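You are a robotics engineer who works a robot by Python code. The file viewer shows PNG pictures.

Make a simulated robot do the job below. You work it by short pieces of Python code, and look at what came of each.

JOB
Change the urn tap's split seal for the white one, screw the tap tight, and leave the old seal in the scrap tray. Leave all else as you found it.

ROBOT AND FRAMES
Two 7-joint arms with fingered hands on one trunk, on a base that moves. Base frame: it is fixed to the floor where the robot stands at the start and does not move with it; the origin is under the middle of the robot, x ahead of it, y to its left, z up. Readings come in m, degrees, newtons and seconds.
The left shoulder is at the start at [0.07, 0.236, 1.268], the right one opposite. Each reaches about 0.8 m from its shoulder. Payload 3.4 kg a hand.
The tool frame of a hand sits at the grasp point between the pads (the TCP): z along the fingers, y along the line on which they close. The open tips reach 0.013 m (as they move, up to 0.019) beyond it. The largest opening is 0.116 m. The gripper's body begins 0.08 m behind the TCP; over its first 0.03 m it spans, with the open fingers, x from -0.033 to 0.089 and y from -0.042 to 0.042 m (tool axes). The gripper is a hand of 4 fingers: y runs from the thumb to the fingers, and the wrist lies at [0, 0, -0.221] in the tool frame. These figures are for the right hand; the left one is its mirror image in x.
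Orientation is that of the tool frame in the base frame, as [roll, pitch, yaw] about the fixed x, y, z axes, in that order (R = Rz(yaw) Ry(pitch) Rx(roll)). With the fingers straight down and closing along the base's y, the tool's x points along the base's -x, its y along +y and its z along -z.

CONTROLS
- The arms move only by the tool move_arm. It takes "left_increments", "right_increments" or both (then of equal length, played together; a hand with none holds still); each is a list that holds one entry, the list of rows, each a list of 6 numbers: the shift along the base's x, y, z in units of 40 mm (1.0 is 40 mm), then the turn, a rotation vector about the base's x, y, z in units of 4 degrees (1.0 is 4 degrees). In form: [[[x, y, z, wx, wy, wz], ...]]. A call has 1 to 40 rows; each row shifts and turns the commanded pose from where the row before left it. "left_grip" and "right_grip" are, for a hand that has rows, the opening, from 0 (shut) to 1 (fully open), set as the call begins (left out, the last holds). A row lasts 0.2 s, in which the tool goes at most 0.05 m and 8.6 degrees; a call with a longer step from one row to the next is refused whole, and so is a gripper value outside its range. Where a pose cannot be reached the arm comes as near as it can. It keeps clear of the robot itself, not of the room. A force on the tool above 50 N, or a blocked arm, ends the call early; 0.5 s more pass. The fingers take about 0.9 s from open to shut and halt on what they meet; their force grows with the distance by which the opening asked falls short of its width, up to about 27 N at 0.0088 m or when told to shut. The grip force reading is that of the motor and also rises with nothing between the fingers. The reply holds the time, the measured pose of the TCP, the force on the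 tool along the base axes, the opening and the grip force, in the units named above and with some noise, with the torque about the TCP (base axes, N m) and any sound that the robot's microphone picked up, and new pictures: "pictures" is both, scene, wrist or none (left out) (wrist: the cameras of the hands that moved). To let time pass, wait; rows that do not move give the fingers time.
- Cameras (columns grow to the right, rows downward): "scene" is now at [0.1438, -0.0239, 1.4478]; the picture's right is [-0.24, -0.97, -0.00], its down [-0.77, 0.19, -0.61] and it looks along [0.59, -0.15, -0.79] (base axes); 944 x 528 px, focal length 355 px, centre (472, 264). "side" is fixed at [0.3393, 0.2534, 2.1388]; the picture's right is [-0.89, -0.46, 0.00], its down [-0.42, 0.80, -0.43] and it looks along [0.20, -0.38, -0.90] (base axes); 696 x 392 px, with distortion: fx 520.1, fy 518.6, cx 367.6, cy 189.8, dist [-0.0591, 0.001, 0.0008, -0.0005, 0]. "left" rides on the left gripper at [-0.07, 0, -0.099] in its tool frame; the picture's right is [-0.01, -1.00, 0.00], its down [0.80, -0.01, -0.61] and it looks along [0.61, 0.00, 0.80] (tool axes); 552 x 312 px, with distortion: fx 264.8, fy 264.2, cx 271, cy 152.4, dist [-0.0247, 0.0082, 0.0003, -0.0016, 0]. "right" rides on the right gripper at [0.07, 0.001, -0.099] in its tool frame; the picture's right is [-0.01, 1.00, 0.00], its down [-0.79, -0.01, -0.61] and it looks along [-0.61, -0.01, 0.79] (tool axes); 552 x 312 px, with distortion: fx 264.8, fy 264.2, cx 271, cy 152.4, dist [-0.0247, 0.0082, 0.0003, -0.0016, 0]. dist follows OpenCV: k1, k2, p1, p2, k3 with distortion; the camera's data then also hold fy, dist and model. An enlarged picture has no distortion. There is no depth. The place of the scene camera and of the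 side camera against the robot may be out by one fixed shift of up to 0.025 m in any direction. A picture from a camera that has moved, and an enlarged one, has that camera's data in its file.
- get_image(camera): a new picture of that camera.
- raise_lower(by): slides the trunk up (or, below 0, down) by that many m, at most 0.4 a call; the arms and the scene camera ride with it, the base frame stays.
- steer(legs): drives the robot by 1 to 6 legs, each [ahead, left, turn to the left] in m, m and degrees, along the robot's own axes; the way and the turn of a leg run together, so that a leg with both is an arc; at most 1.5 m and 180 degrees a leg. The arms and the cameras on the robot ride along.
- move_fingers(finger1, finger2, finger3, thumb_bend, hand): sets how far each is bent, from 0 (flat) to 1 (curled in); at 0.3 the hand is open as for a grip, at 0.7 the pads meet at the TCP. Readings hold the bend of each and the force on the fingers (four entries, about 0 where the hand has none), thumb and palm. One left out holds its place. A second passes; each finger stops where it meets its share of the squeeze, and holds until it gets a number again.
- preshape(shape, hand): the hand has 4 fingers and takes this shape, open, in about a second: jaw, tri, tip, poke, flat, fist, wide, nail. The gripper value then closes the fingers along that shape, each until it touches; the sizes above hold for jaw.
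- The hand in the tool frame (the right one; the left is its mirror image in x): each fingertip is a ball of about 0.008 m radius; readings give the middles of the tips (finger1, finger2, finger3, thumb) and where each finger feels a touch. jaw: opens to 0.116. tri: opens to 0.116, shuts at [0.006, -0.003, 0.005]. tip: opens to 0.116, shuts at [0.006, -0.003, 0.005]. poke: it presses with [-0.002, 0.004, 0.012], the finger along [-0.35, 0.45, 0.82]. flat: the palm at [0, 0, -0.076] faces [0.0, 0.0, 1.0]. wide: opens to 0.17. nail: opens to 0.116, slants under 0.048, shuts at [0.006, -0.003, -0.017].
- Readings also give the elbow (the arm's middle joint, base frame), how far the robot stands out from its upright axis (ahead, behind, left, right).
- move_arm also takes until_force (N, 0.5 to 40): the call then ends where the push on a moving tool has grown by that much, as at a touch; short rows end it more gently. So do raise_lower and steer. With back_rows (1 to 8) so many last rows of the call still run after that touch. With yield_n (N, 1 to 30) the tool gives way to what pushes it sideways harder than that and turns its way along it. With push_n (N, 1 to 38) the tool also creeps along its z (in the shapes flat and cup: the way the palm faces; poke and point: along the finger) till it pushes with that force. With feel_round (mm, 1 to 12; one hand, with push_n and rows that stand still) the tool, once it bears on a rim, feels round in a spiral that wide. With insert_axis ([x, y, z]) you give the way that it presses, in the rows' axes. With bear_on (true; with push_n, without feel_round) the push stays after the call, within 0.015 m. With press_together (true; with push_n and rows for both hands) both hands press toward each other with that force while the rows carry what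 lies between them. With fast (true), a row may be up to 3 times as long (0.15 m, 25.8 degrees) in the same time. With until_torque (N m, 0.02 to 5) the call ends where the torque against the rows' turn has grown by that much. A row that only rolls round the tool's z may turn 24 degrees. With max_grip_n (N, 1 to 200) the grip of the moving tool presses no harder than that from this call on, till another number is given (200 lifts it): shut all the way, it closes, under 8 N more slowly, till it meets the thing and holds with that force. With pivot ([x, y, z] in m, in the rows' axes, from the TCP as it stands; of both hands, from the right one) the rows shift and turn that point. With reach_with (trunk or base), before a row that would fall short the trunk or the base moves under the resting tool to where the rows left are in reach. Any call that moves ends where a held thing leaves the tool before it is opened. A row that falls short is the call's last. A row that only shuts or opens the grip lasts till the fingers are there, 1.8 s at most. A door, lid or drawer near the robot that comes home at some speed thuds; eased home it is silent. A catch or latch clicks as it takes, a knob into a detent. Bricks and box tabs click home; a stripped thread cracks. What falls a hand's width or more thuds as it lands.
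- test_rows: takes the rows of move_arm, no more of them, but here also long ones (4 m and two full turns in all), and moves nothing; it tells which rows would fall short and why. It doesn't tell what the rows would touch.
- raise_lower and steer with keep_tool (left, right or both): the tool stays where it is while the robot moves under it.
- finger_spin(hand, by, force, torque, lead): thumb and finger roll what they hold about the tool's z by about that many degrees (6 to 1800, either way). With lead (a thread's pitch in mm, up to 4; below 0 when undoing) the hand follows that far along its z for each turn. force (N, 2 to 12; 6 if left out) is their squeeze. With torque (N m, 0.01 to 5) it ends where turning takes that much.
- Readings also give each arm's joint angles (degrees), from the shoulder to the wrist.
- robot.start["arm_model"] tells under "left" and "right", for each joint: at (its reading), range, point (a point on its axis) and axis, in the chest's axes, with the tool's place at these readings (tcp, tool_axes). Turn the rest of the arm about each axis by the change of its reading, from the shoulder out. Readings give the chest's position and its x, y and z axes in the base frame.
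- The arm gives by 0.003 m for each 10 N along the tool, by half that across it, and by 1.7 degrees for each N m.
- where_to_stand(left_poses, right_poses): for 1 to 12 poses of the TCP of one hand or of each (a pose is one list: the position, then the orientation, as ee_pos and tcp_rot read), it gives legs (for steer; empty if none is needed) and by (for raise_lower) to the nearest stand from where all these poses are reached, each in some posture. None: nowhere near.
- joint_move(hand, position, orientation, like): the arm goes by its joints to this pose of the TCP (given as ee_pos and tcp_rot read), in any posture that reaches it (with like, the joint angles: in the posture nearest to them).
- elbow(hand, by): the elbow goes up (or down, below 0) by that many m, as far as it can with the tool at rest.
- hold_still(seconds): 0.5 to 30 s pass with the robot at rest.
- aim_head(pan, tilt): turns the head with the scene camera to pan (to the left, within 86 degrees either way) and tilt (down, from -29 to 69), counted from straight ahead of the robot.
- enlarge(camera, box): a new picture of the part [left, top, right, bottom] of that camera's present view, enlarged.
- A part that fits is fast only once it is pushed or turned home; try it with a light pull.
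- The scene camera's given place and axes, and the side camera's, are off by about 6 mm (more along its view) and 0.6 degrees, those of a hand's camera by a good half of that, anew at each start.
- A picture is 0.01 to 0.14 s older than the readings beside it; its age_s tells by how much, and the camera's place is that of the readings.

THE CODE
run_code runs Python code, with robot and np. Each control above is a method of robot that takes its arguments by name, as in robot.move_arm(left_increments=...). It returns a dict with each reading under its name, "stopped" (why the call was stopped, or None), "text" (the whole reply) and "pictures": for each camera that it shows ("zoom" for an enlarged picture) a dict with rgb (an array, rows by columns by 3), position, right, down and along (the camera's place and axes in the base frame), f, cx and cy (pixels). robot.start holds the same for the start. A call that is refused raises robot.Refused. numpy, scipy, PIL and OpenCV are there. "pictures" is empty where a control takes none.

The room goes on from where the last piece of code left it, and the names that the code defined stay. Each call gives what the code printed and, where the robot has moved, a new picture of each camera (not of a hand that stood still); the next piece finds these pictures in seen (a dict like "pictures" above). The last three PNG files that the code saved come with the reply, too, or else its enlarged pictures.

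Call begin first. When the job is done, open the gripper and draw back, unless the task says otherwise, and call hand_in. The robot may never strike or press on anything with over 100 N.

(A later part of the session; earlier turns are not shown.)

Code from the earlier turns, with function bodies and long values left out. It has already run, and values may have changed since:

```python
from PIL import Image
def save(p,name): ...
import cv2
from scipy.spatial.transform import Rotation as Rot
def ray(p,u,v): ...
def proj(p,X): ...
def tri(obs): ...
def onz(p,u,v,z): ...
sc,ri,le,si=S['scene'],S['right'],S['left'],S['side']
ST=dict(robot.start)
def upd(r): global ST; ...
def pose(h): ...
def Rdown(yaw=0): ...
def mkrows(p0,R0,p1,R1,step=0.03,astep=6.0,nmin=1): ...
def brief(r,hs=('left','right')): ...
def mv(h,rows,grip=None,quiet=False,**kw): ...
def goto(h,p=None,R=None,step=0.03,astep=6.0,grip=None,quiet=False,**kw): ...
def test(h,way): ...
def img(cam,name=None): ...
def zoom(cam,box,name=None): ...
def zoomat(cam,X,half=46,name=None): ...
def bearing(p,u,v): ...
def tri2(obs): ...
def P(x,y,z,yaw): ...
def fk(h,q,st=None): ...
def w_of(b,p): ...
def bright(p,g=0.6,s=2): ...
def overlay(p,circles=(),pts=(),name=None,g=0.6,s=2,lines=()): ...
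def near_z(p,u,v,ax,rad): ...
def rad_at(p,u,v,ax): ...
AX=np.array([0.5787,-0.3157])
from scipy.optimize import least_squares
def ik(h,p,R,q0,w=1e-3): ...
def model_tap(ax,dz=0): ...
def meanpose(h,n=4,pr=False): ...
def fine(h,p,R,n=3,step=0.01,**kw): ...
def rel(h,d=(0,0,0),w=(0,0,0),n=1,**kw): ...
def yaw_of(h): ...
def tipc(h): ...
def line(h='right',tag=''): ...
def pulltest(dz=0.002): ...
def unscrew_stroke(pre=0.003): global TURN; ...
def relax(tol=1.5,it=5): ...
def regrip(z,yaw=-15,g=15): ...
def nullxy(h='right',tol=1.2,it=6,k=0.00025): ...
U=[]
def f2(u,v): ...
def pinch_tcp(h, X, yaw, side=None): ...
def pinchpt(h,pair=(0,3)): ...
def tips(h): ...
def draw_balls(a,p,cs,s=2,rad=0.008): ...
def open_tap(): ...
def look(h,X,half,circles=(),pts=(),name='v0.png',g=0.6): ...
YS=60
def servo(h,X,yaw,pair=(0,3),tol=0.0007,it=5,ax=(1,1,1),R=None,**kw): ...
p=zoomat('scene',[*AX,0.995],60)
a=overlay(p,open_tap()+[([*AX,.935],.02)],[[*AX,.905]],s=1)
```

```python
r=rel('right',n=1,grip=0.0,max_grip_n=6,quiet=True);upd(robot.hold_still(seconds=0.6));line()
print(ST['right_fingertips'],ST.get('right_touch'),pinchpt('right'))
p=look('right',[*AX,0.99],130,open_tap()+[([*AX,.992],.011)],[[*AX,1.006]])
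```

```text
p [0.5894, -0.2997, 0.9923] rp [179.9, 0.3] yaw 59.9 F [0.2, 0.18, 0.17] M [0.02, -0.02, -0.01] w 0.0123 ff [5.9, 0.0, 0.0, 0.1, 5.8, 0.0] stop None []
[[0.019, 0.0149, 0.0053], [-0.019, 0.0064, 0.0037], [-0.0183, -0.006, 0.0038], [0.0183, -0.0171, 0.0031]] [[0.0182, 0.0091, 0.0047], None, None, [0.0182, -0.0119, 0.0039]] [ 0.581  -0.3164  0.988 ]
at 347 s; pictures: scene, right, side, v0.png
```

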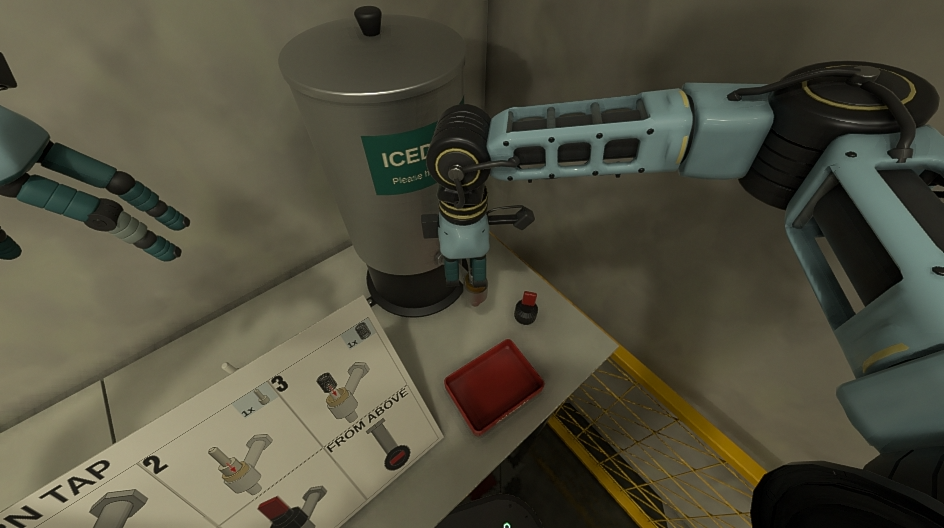

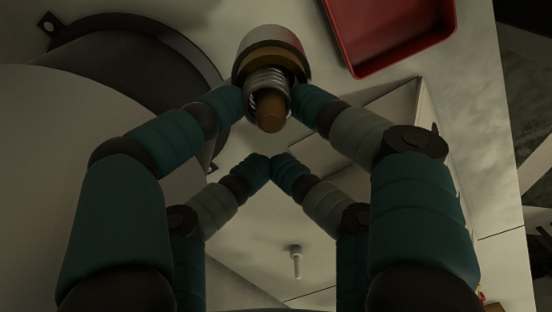

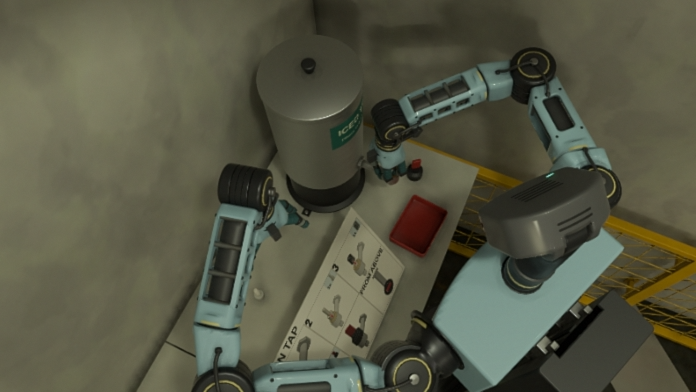

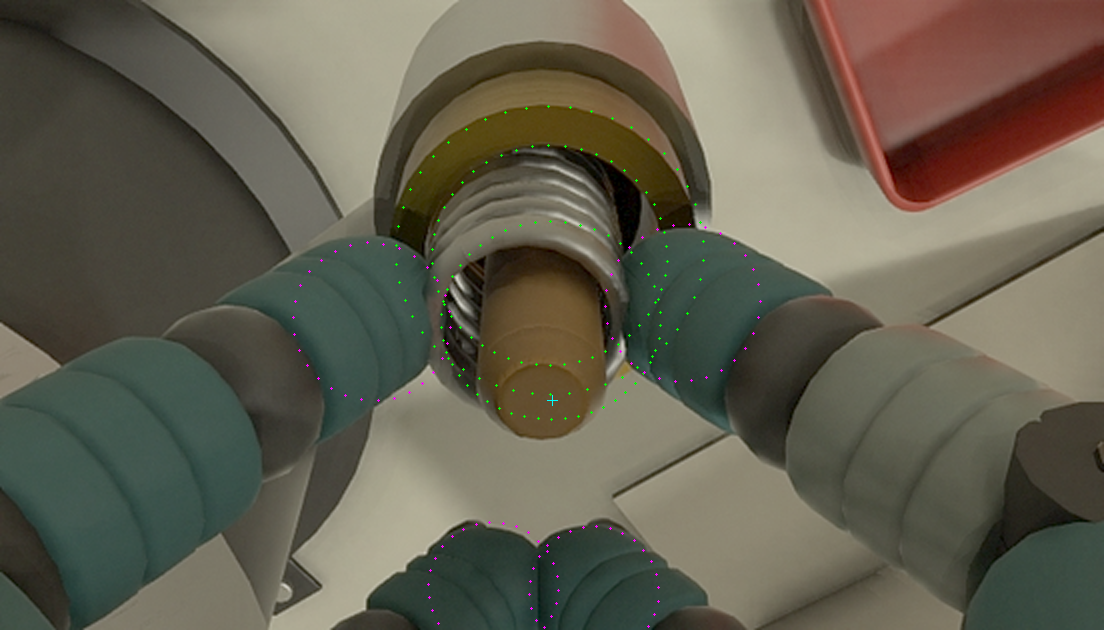

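```python
SPR_GRIP=(pose('right'),pinchpt('right'))
rel('right',d=(-0.0013,0.0007,0.0),n=2,quiet=True)
r=rel('right',d=(0,0,0.015),n=8,quiet=True,until_force=3);line()
p=look('right',[*AX,0.995],130,open_tap(),[[*AX,1.006]],name='v0.png')
if not r['stopped']:
    r=rel('right',d=(0,0,0.045),n=15,quiet=True,until_force=3);line()
    upd(robot.hold_still(seconds=0.5));print(pinchpt('right'))
    p=look('right',[*AX,1.02],130,open_tap(),[[*AX,1.006]],name='v1.png')
    zoomat('scene',[*AX,1.02],60,'v2.png');
```

```text
p [0.5878, -0.298, 1.0079] rp [179.9, 0.3] yaw 59.9 F [-0.6, 0.1, -0.9] M [0.0, 0.03, 0.01] w 0.0123 ff [5.8, 0.0, 0.0, 0.0, 5.8, 0.0] stop None []
 p [0.5882, -0.2977, 1.0524] rp [179.8, 0.3] yaw 60.2 F [-0.3, -0.1, 0.2] M [0.0, 0.02, -0.03] w 0.0122 ff [5.5, 0.0, 0.0, 0.0, 5.5, 0.1] stop None []
[ 0.5797 -0.3147  1.0482]
at 354 s; pictures: scene, right, side, v0.png, v1.png, v2.png
```

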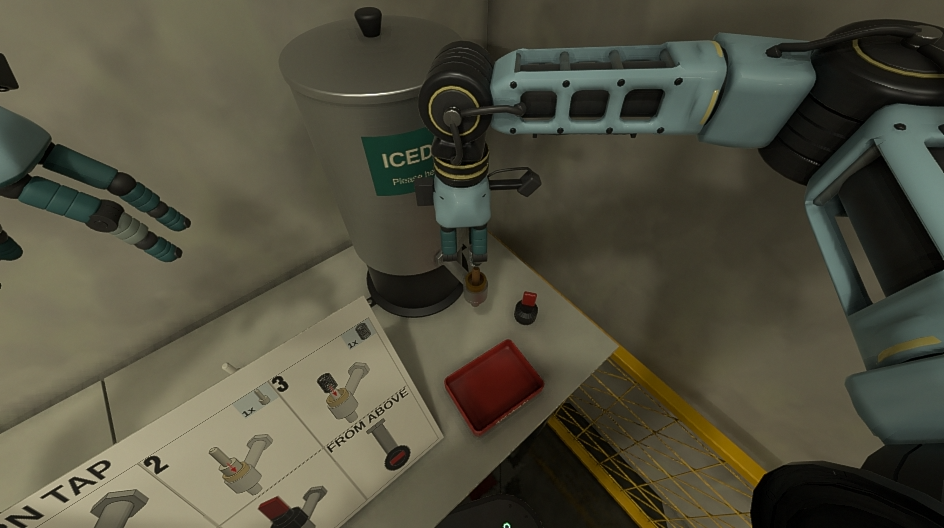

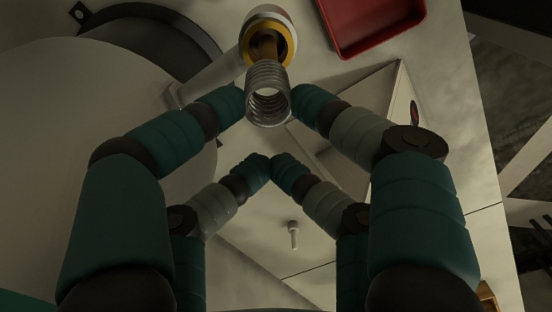

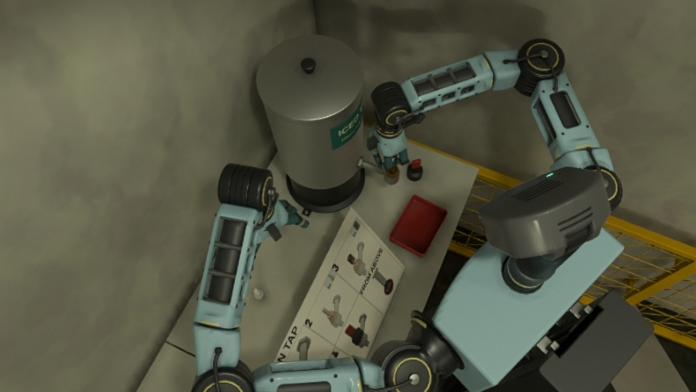

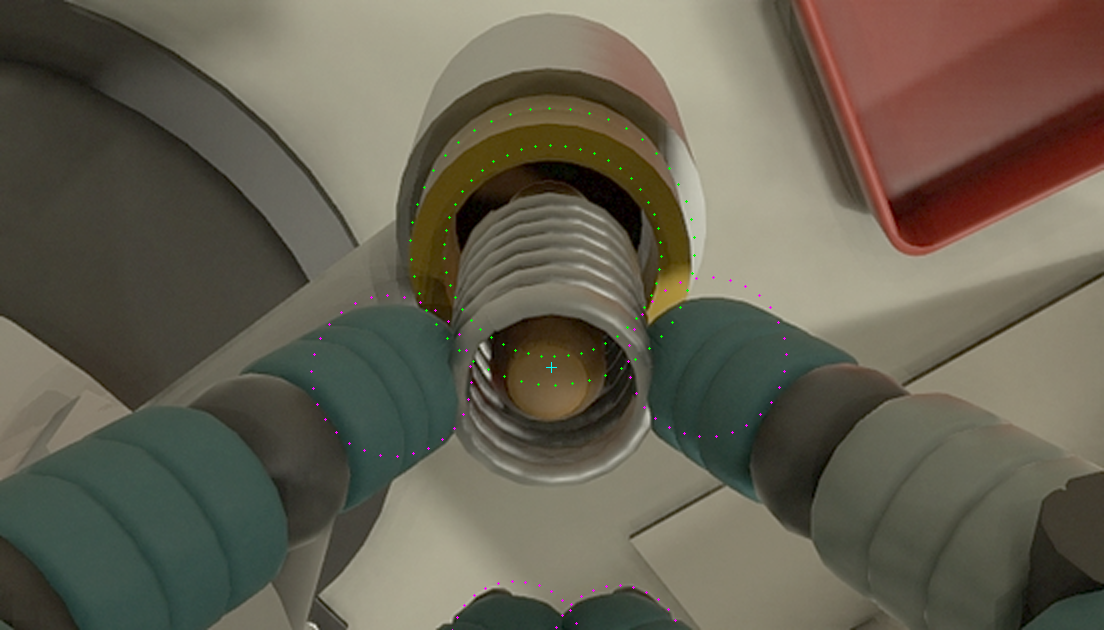

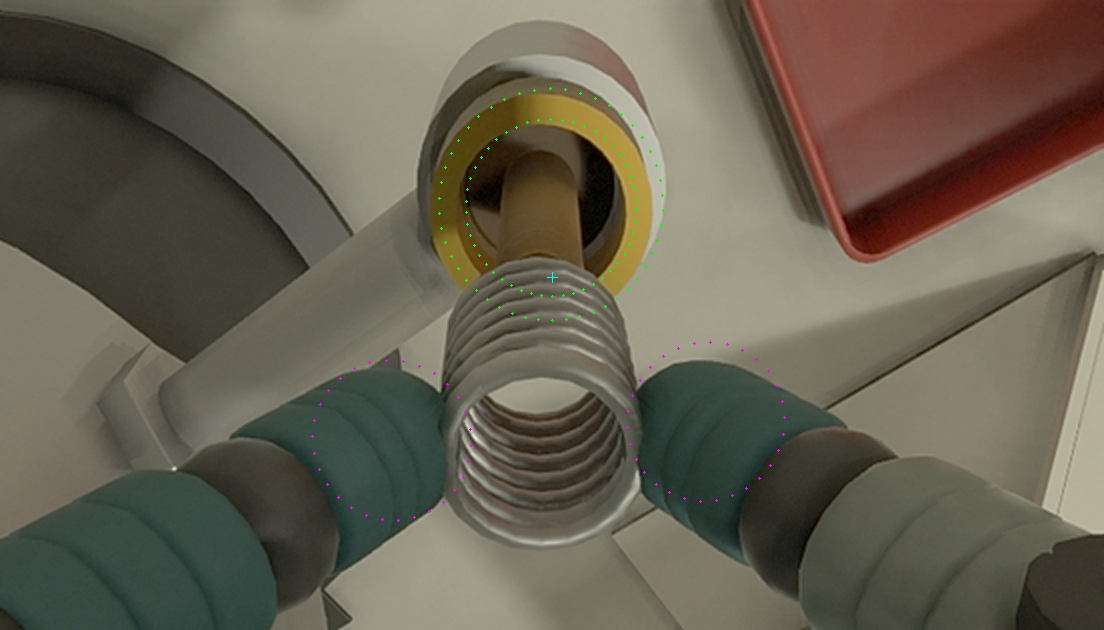

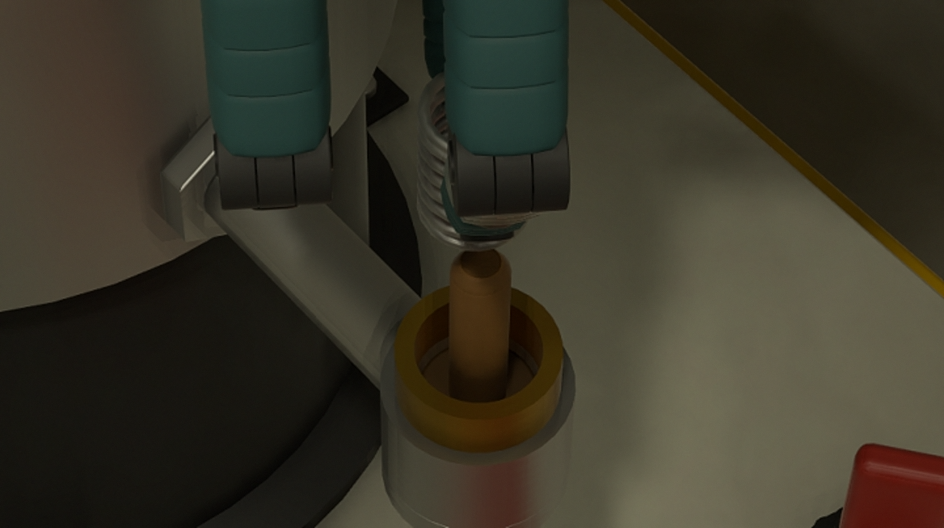

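```python
SPR_IMG0=zoom('right',[200,40,340,140])
rel('right',d=(0,0,0.02),n=2,quiet=True)
r=goto('right',pinch_tcp('right',[0.455,-0.44,1.06],20),Rdown(20),step=0.015,astep=4)
r=goto('right',pinch_tcp('right',[0.445,-0.44,0.93],15),Rdown(15),step=0.015,astep=4)
print(r['stands out'])
```

```text
t=357.6 stop=None
 right p=[0.4713, -0.4341, 1.0646] rot=[-179.9, -0.2, -159.7] F=[0.3, -0.7, -0.2] M=[0.03, 0.02, 0.02] w=0.0123 gf=5.9 q=[102.4, 70.3, -99.0, 123.8, -85.4, 90.1, 102.6] elb=[0.2002, -0.572, 1.2853]
  right joints allow a turn about the tool's z of: [70.0, -270.0]
t=360.1 stop=None
 right p=[0.4624, -0.4333, 0.9353] rot=[-179.9, 0.1, -165.2] F=[-0.1, -0.4, -0.3] M=[0.01, 0.01, 0.0] w=0.0123 gf=5.6 q=[91.0, 69.0, -111.1, 122.0, -101.0, 72.7, 109.5] elb=[0.2031, -0.5725, 1.2511]
  right joints allow a turn about the tool's z of: [60.0, -280.0]
[0.514, 0.263, 0.525, 0.551]
at 360 s; pictures: scene, right, side, 455_zoom.png
```

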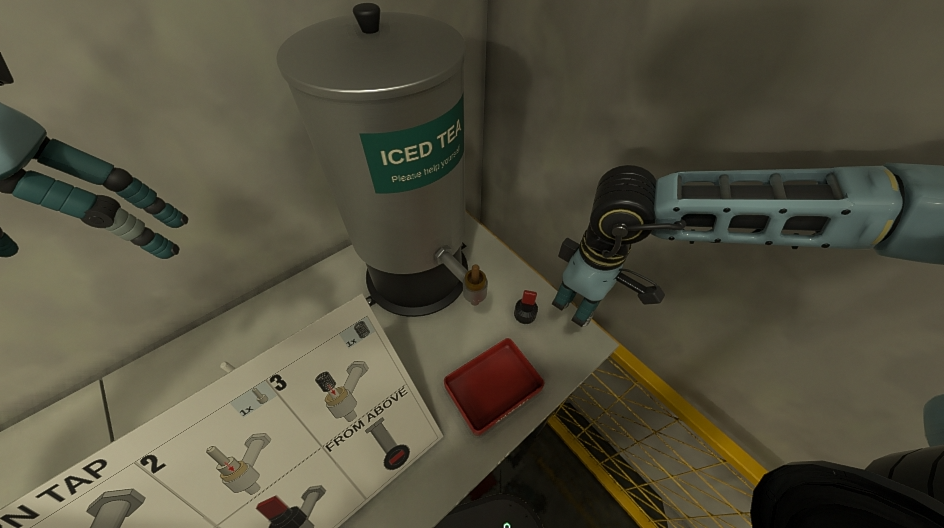

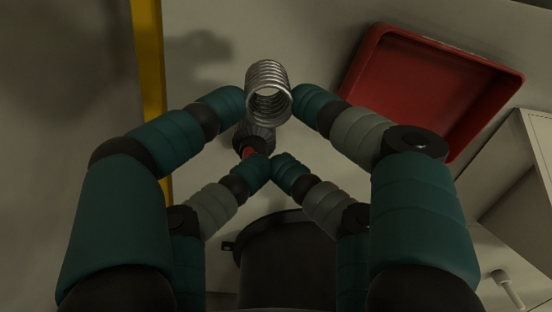

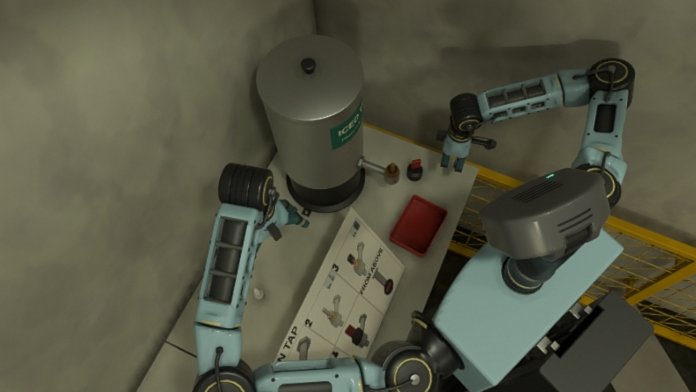

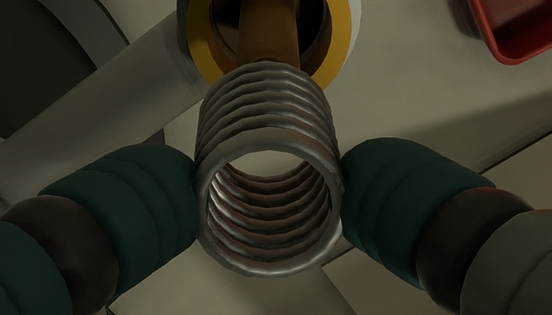

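```python
r=goto('right',pinch_tcp('right',[0.445,-0.44,0.86],15),Rdown(15),step=0.012,astep=4,quiet=True);line()
YL=90
upd(robot.preshape(shape='tip',hand='left'))
NS=onz(si,259.5,295,0.785);print(NS)
way=[([0.55,-0.05,1.2],Rdown(YL)),([0.55,-0.3,1.12],Rdown(YL)),(pinch_tcp('left',[*AX,1.09],YL),Rdown(YL)),(pinch_tcp('left',[*AX,0.99],YL),Rdown(YL)),(pinch_tcp('left',[*AX,1.09],YL),Rdown(YL)),
     (pinch_tcp('left',[0.47,-0.27,1.07],YL),Rdown(YL)),(pinch_tcp('left',[0.47,-0.27,0.83],YL),Rdown(YL)),(pinch_tcp('left',[0.47,-0.27,1.15],YL),Rdown(YL)),([0.6,0,1.15],Rdown(YL)),([0.75,0.07,1.15],Rdown(YL)),([0.75,0.07,0.84],Rdown(YL))]
test('left',way)
```

```text
p [0.4632, -0.4368, 0.8674] rp [-180.0, 0.0] yaw 14.8 F [0.7, 0.4, -0.7] M [-0.02, 0.01, 0.01] w 0.0123 ff [5.2, 0.1, 0.1, 0.0, 5.2, 0.0] stop None []
[0.7487 0.0867 0.785 ]
31 every row is in reach
left fingertips at the last pose, as now bent (base frame): [[0.684, 0.088, 0.834], [0.684, 0.05, 0.834], [0.816, 0.05, 0.835], [0.816, 0.088, 0.835]]
at 363 s; pictures: scene, right, side
```

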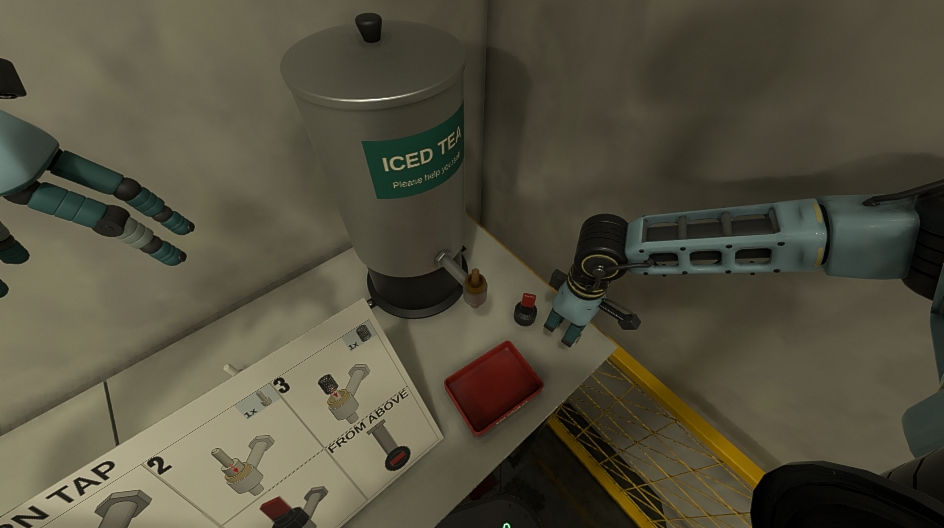

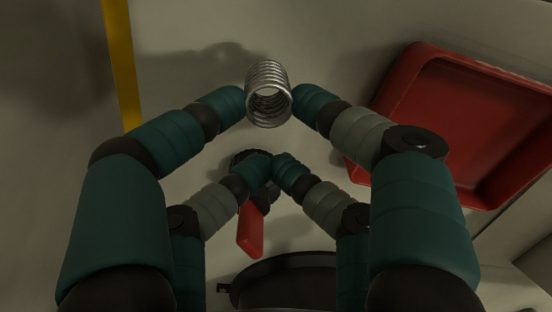

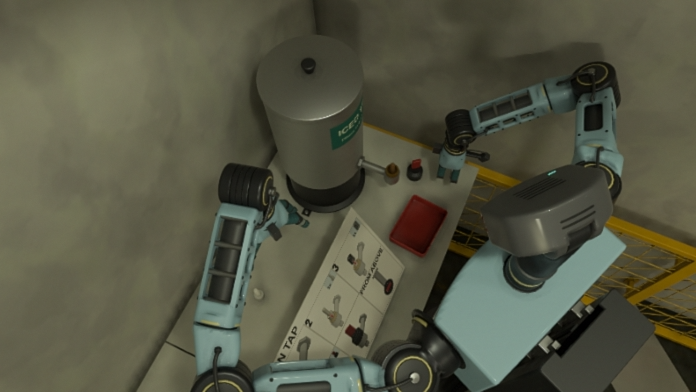

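```python
r=goto('left',[0.58,-0.05,1.19],Rdown(YL),grip=0.32)
r=goto('left',[0.55,-0.25,1.12],Rdown(YL),step=0.025)
r=goto('left',pinch_tcp('left',[*AX,1.05],YL),Rdown(YL),step=0.015)
upd(robot.hold_still(seconds=0.5));print(pinchpt('left'),ST['left_fingertips']);line('right')
p=look('left',[*AX,1.0],130,open_tap(),[[*AX,1.006]],name='v0.png')
```

```text
t=367.0 stop=None
 left p=[0.58, -0.0503, 1.1888] rot=[-179.9, 0.2, -89.9] F=[0.4, -0.6, 0.4] M=[0.01, -0.03, -0.01] w=0.0363 gf=0.1 q=[118.3, 47.7, -91.9, 120.3, -64.1, 96.7, 94.3] elb=[0.5709, 0.2564, 1.3666]
  left joints allow a turn about the tool's z of: [270.0, -80.0]
t=369.4 stop=None
 left p=[0.5459, -0.2496, 1.1192] rot=[180.0, 0.2, -90.0] F=[0.0, -0.2, -0.4] M=[-0.01, 0.0, -0.01] w=0.0363 gf=0.0 q=[109.3, 6.0, -96.6, 90.2, -70.9, 85.7, 102.7] elb=[0.5846, 0.055, 1.3569]
  left joints allow a turn about the tool's z of: [270.0, -100.0]
t=371.7 stop=None
 left p=[0.5817, -0.3342, 1.0555] rot=[179.9, -0.4, -90.0] F=[-0.2, 0.0, -0.3] M=[0.02, 0.03, 0.02] w=0.0363 gf=0.2 q=[99.5, -12.9, -101.5, 58.2, -74.9, 83.1, 89.6] elb=[0.5499, -0.0291, 1.3054]
  left joints allow a turn about the tool's z of: [260.0, -80.0]
[ 0.5821 -0.315   1.0501] [[-0.0192, 0.026, 0.0057], [0.0195, 0.0256, 0.0054], [0.0198, -0.0266, 0.005], [-0.0196, -0.0271, 0.0051]]
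 p [0.464, -0.436, 0.8655] rp [179.9, 0.1] yaw 14.8 F [-0.12, -0.26, -0.31] M [0.0, 0.02, -0.01] w 0.0123 ff [5.2, 0.1, 0.0, 0.0, 5.2, 0.0] stop None []
at 372 s; pictures: scene, left, side, v0.png
```

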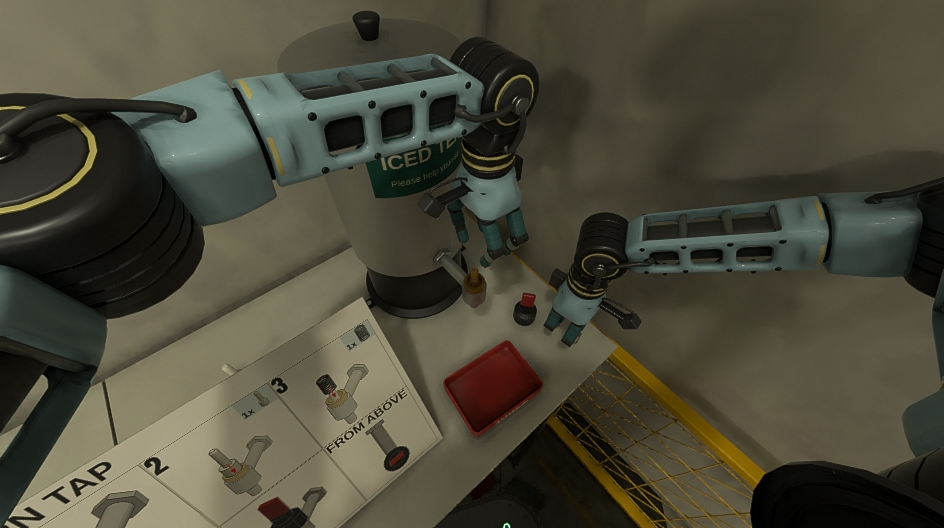

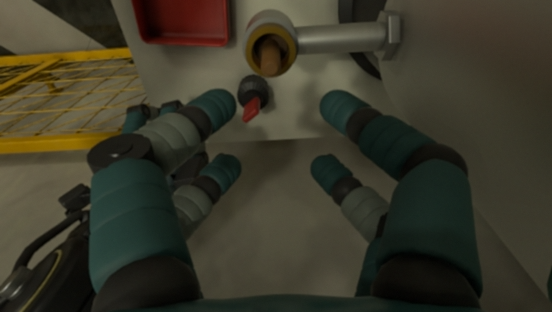

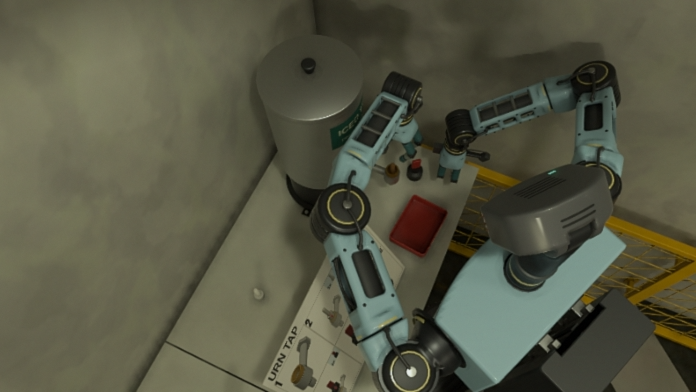

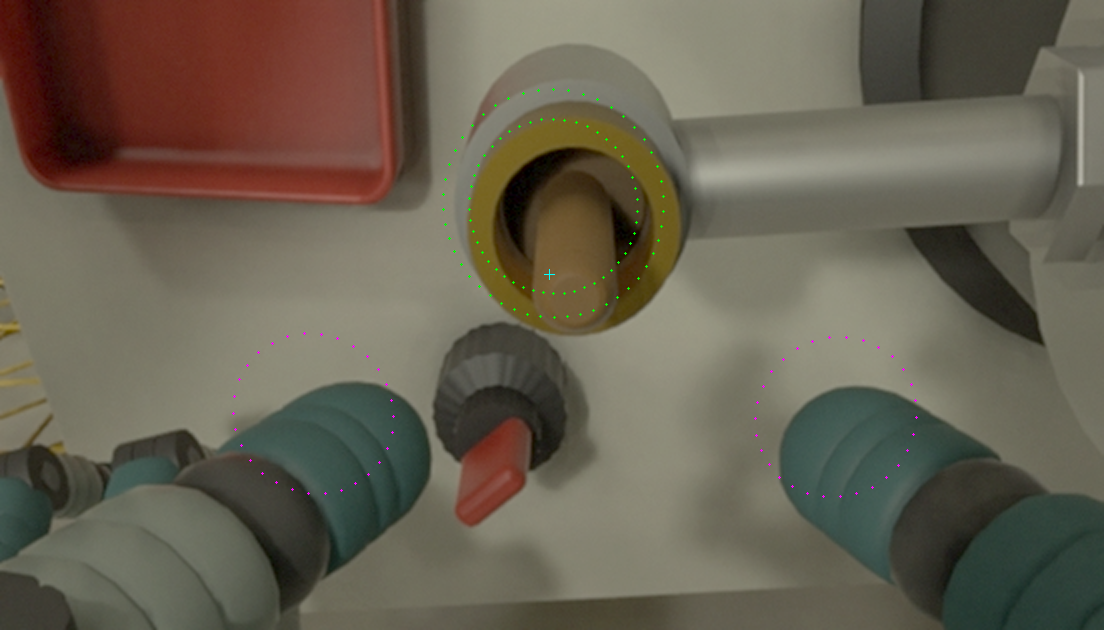

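```python
LC1=p; LT1=tips('left'); LP1=pose('left')
LC2=zoom('left',[150,70,400,212]); a=overlay(LC2,g=0.6);draw_balls(a,LC2,LT1);Image.fromarray(a).save('v1.png')
```

```text
at 372 s; pictures: v1.png
```

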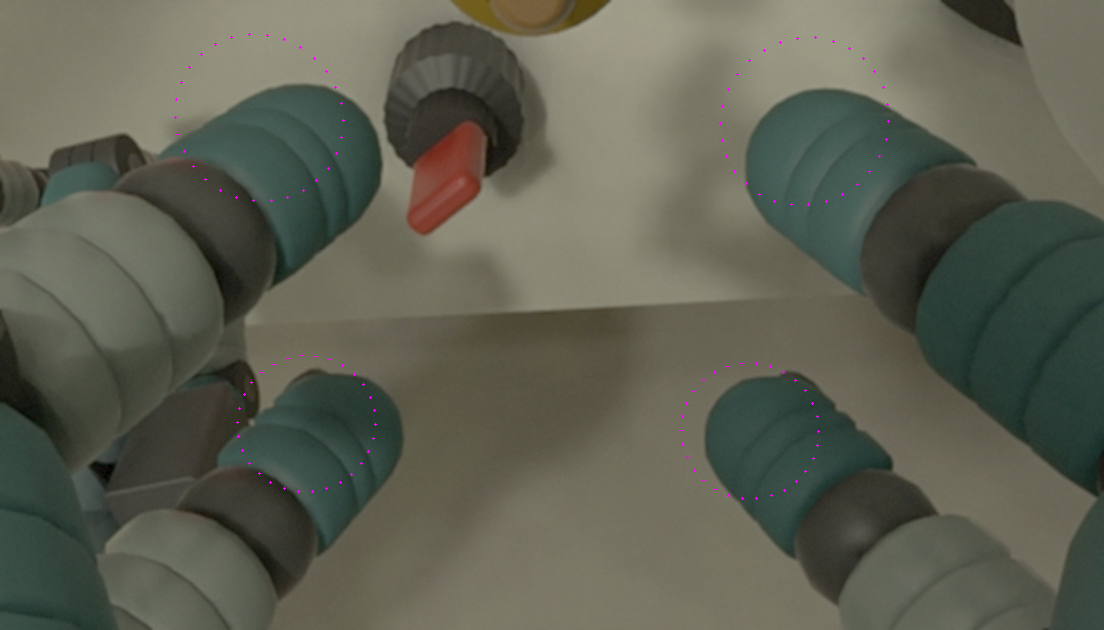

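```python
def corr(p,x,R):
    q=dict(p);dR=Rot.from_rotvec(R.apply(x[3:]))
    q['position']=np.array(p['position'])+R.apply(x[:3])
    for k in('right','down','along'):q[k]=dR.apply(p[k])
    return q
edge={0:[(303,85),(350,99),(381,160),(360,215)],3:[(825,89),(780,103),(746,165),(765,215)],1:[(345,375),(385,392),(403,438),(388,480)],2:[(765,377),(725,395),(705,440),(720,480)]}
def res(x):
    a=corr(LC1,x,LP1[1]);b=corr(LC2,x,LP1[1]);o_=[]
    for k,ps in edge.items():
        for u,v in ps:
            o,d=ray(b,*f2(u,v));o_.append(np.linalg.norm(np.cross(LT1[k]-o,d))-0.008)
    for rad,ps in ((.017,[(468,225),(575,117),(682,225),(578,335)]),(.013,[(494,225),(575,148),(652,225)])):
        for u,v in ps:o_.append(0.7*(np.linalg.norm(onz(a,*f2(u,v),.977)[:2]-AX)-rad))
    o,d=ray(b,*f2(443,203));o_+=list(0.5*np.cross(np.array([.555,-.428,.864])-o,d))
    return np.r_[o_,x[:3]*0.1,x[3:]*0.05]
s=least_squares(res,np.zeros(6));XL=s.x;print(XL[:3]*1000,np.degrees(XL[3:]),np.round(s.fun*1000,1))
def cam(h,p): return corr(p,XL,pose('left')[1]) if h=='left' else p
def look(h,X,half,circles=(),pts=(),name='v0.png',g=0.6):
    p=cam(h,zoomat(h,X,half));a=overlay(p,circles,pts,g=g);draw_balls(a,p,tips(h));Image.fromarray(a).save(name);return p
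servo('left',[*AX,1.02],YL,until_force=3)
p=look('left',[*AX,1.0],130,open_tap(),[[*AX,1.006]],name='v0.png')
p=zoomat('scene',[*AX,1.0],60);a=overlay(p,open_tap()+[([*AX,.935],.02)],[[*AX,.905]],s=1);draw_balls(a,p,tips('left'),s=1);Image.fromarray(a).save('v1.png')
```

```text
[-6.5621  3.9318 -1.9723] [ 0.2515  0.5969 -0.0443] [-0.8 -0.5 -0.3  0.  -0.9 -0.6 -0.2 -0.   0.2  0.  -0.6 -0.7  0.8  0.3 -0.4 -1.  -0.2  0.3  0.2 -0.4 -0.3  0.1 -0.3 -0.5  0.2 -0.1 -0.7  0.4 -0.2  0.2  0.5
 -0. ]
pinch at [ 0.5788 -0.3161  1.0196] err [-0.0001  0.0004  0.0004] rot [179.9, -0.4, -90.0] F [0.7, 0.9, 0.2]
at 375 s; pictures: scene, left, side, v0.png, v1.png
```

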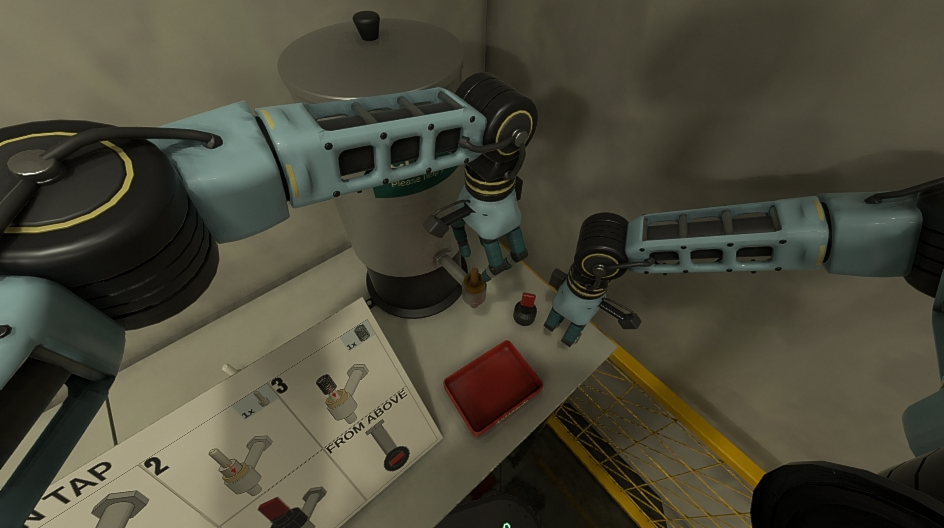

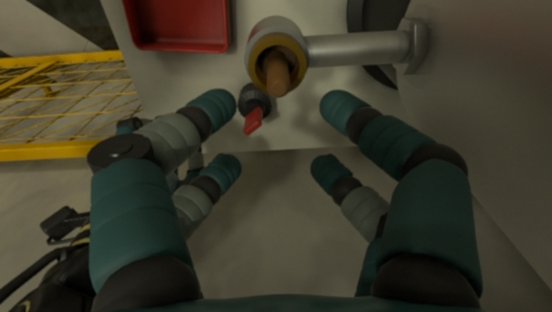

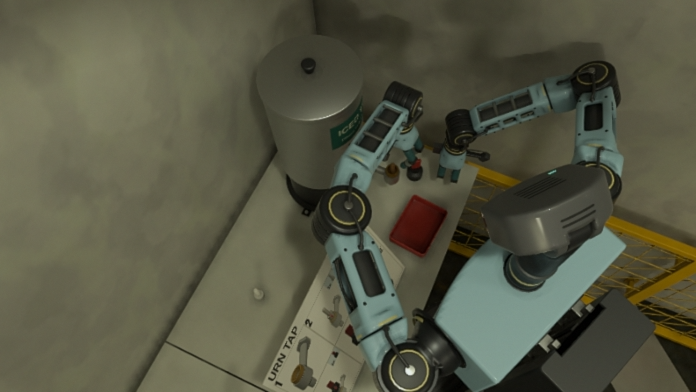

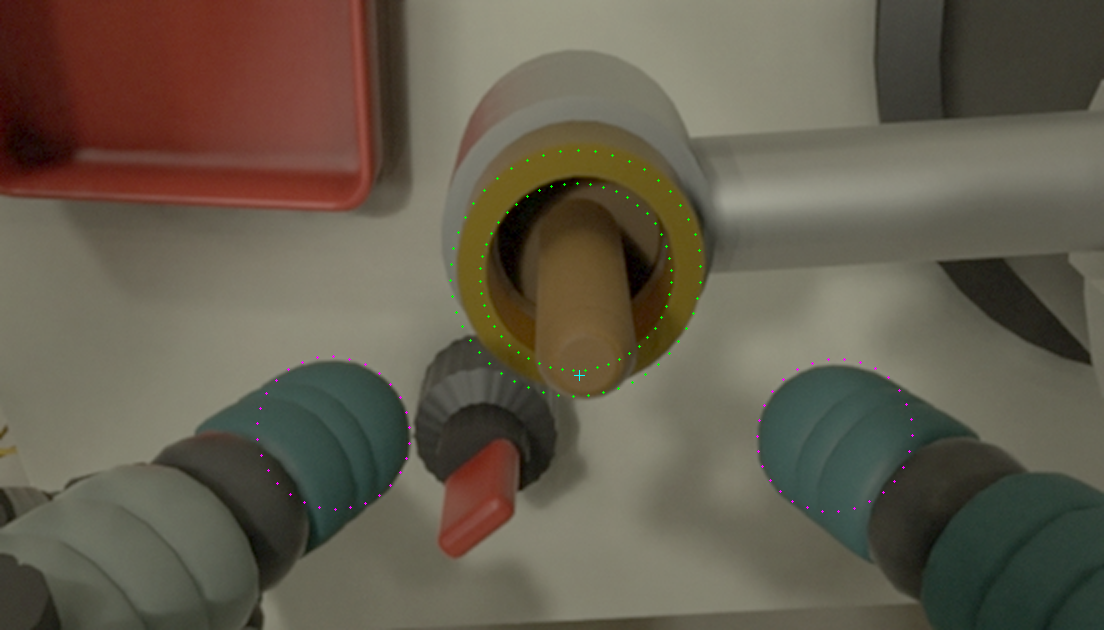

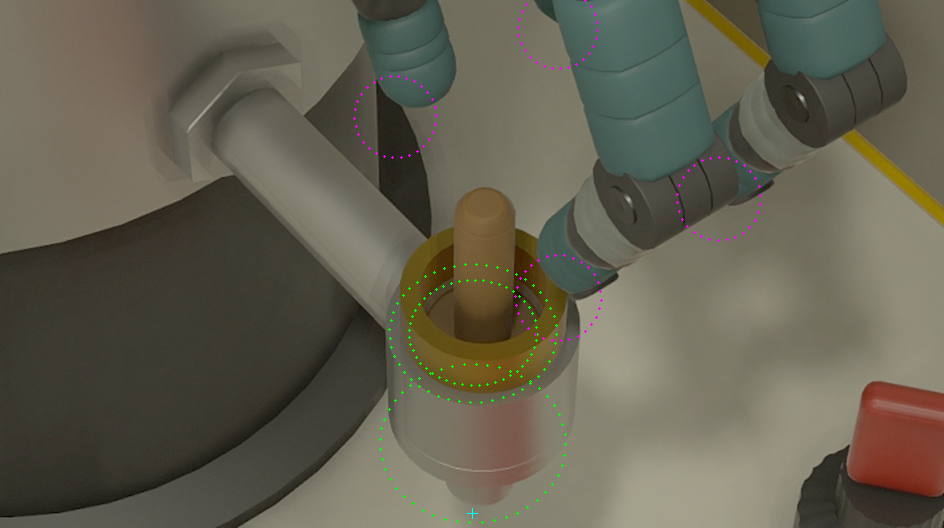

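```python
AXL=AX+np.array([0.0007,0.001])
servo('left',[*AXL,0.995],YL,until_force=3)
p=look('left',[*AX,0.995],130,open_tap(),[[*AX,1.006]],name='v0.png')
```

```text
pinch at [ 0.5794 -0.3148  0.9954] err [-0.      0.0001 -0.0004] rot [179.9, -0.4, -90.0] F [0.0, -0.9, -0.2]
at 382 s; pictures: scene, left, side, v0.png
```

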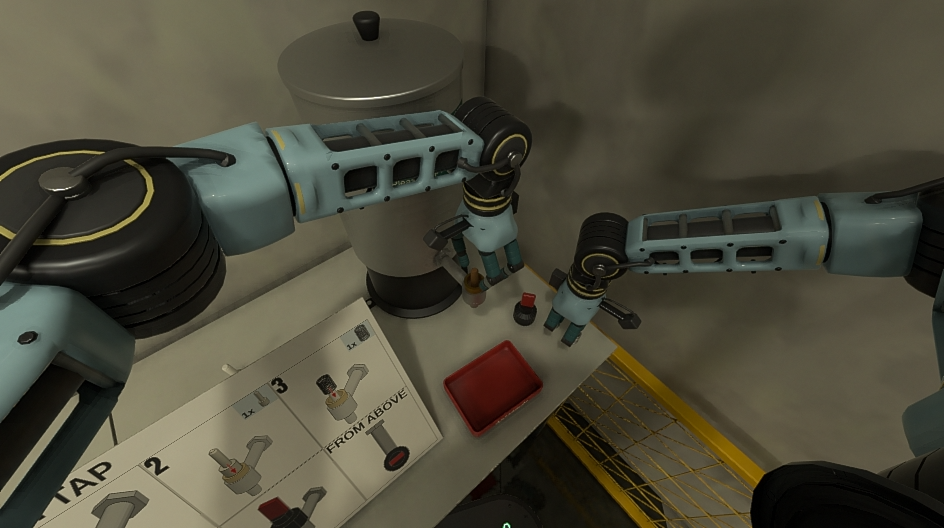

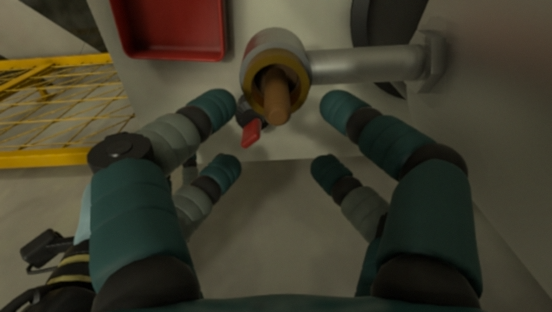

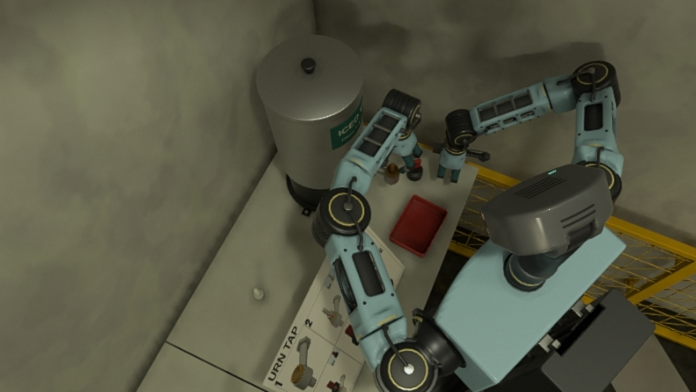

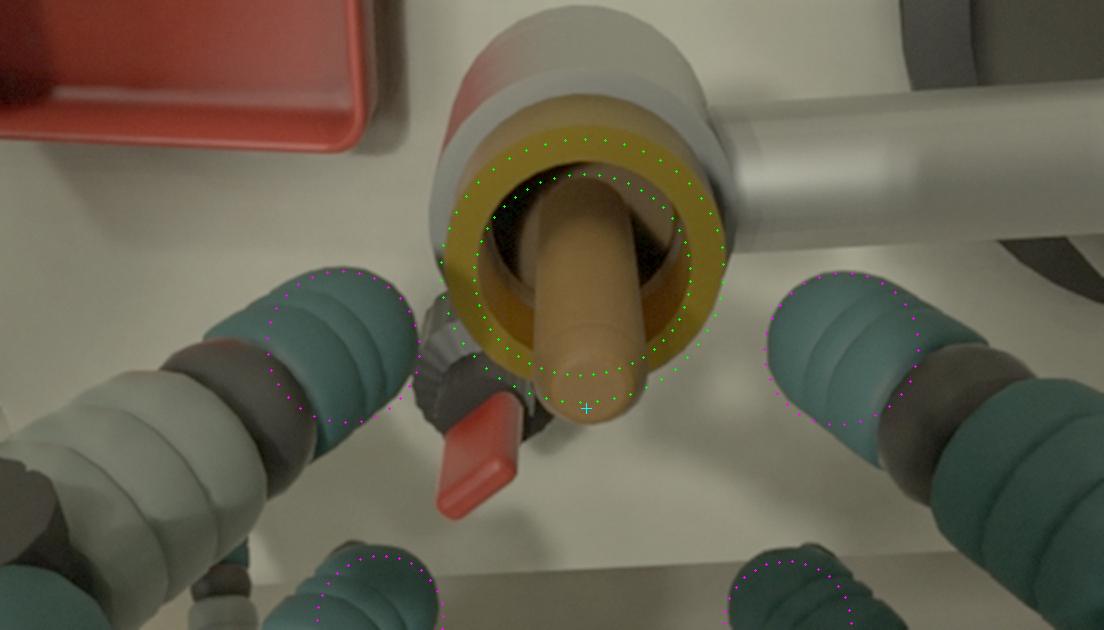

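```python
r=rel('left',n=1,grip=0.0,max_grip_n=7,quiet=True);upd(robot.hold_still(seconds=0.6));line('left')
print(ST['left_fingertips'],ST.get('left_touch'),pinchpt('left'))
OLD_GRIP=(pose('left'),pinchpt('left'))
OLD_IMG=look('left',[*AX,0.995],130,open_tap(),[[*AX,1.006]],name='v0.png'); OLD_RAW=img('left')
if ST['left_finger forces'][0]>2:
    r=rel('left',d=(0,0,0.015),n=8,quiet=True,until_force=4);line('left')
    if not r['stopped']:
        r=rel('left',d=(0,0,0.04),n=16,quiet=True,until_force=4);line('left')
        upd(robot.hold_still(seconds=0.5));print(pinchpt('left'))
        look('left',[*AX,1.02],130,open_tap(),name='v1.png')
    zoomat('scene',[*AX,1.02],60,'v2.png');
```

```text
p [0.5789, -0.3342, 1.0009] rp [179.9, -0.4] yaw 90.0 F [-0.41, 0.25, 0.28] M [0.02, 0.0, -0.02] w 0.0042 ff [7.0, 0.0, 0.0, 0.0, 7.0, 0.0] stop None []
[[-0.0193, 0.0119, 0.0048], [0.0191, 0.0067, 0.0043], [0.0194, -0.0064, 0.0049], [-0.0188, -0.0115, 0.0051]] [[-0.0177, 0.0064, 0.0049], None, None, [-0.0187, -0.0041, 0.0052]] [ 0.5787 -0.3152  0.9958]
 p [0.5791, -0.3344, 1.0168] rp [179.9, -0.4] yaw 90.0 F [0.5, 0.2, -0.3] M [0.0, 0.01, 0.02] w 0.0042 ff [7.0, 0.0, 0.1, 0.0, 7.0, 0.0] stop None []
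 p [0.5792, -0.3335, 1.058] rp [179.9, -0.4] yaw 90.0 F [0.2, -1.1, -1.3] M [-0.05, 0.03, 0.01] w 0.0042 ff [7.0, 0.0, 0.0, 0.0, 7.1, 0.0] stop None []
[ 0.5791 -0.3145  1.0529]
at 391 s; pictures: scene, left, side, v0.png, v1.png, v2.png
```

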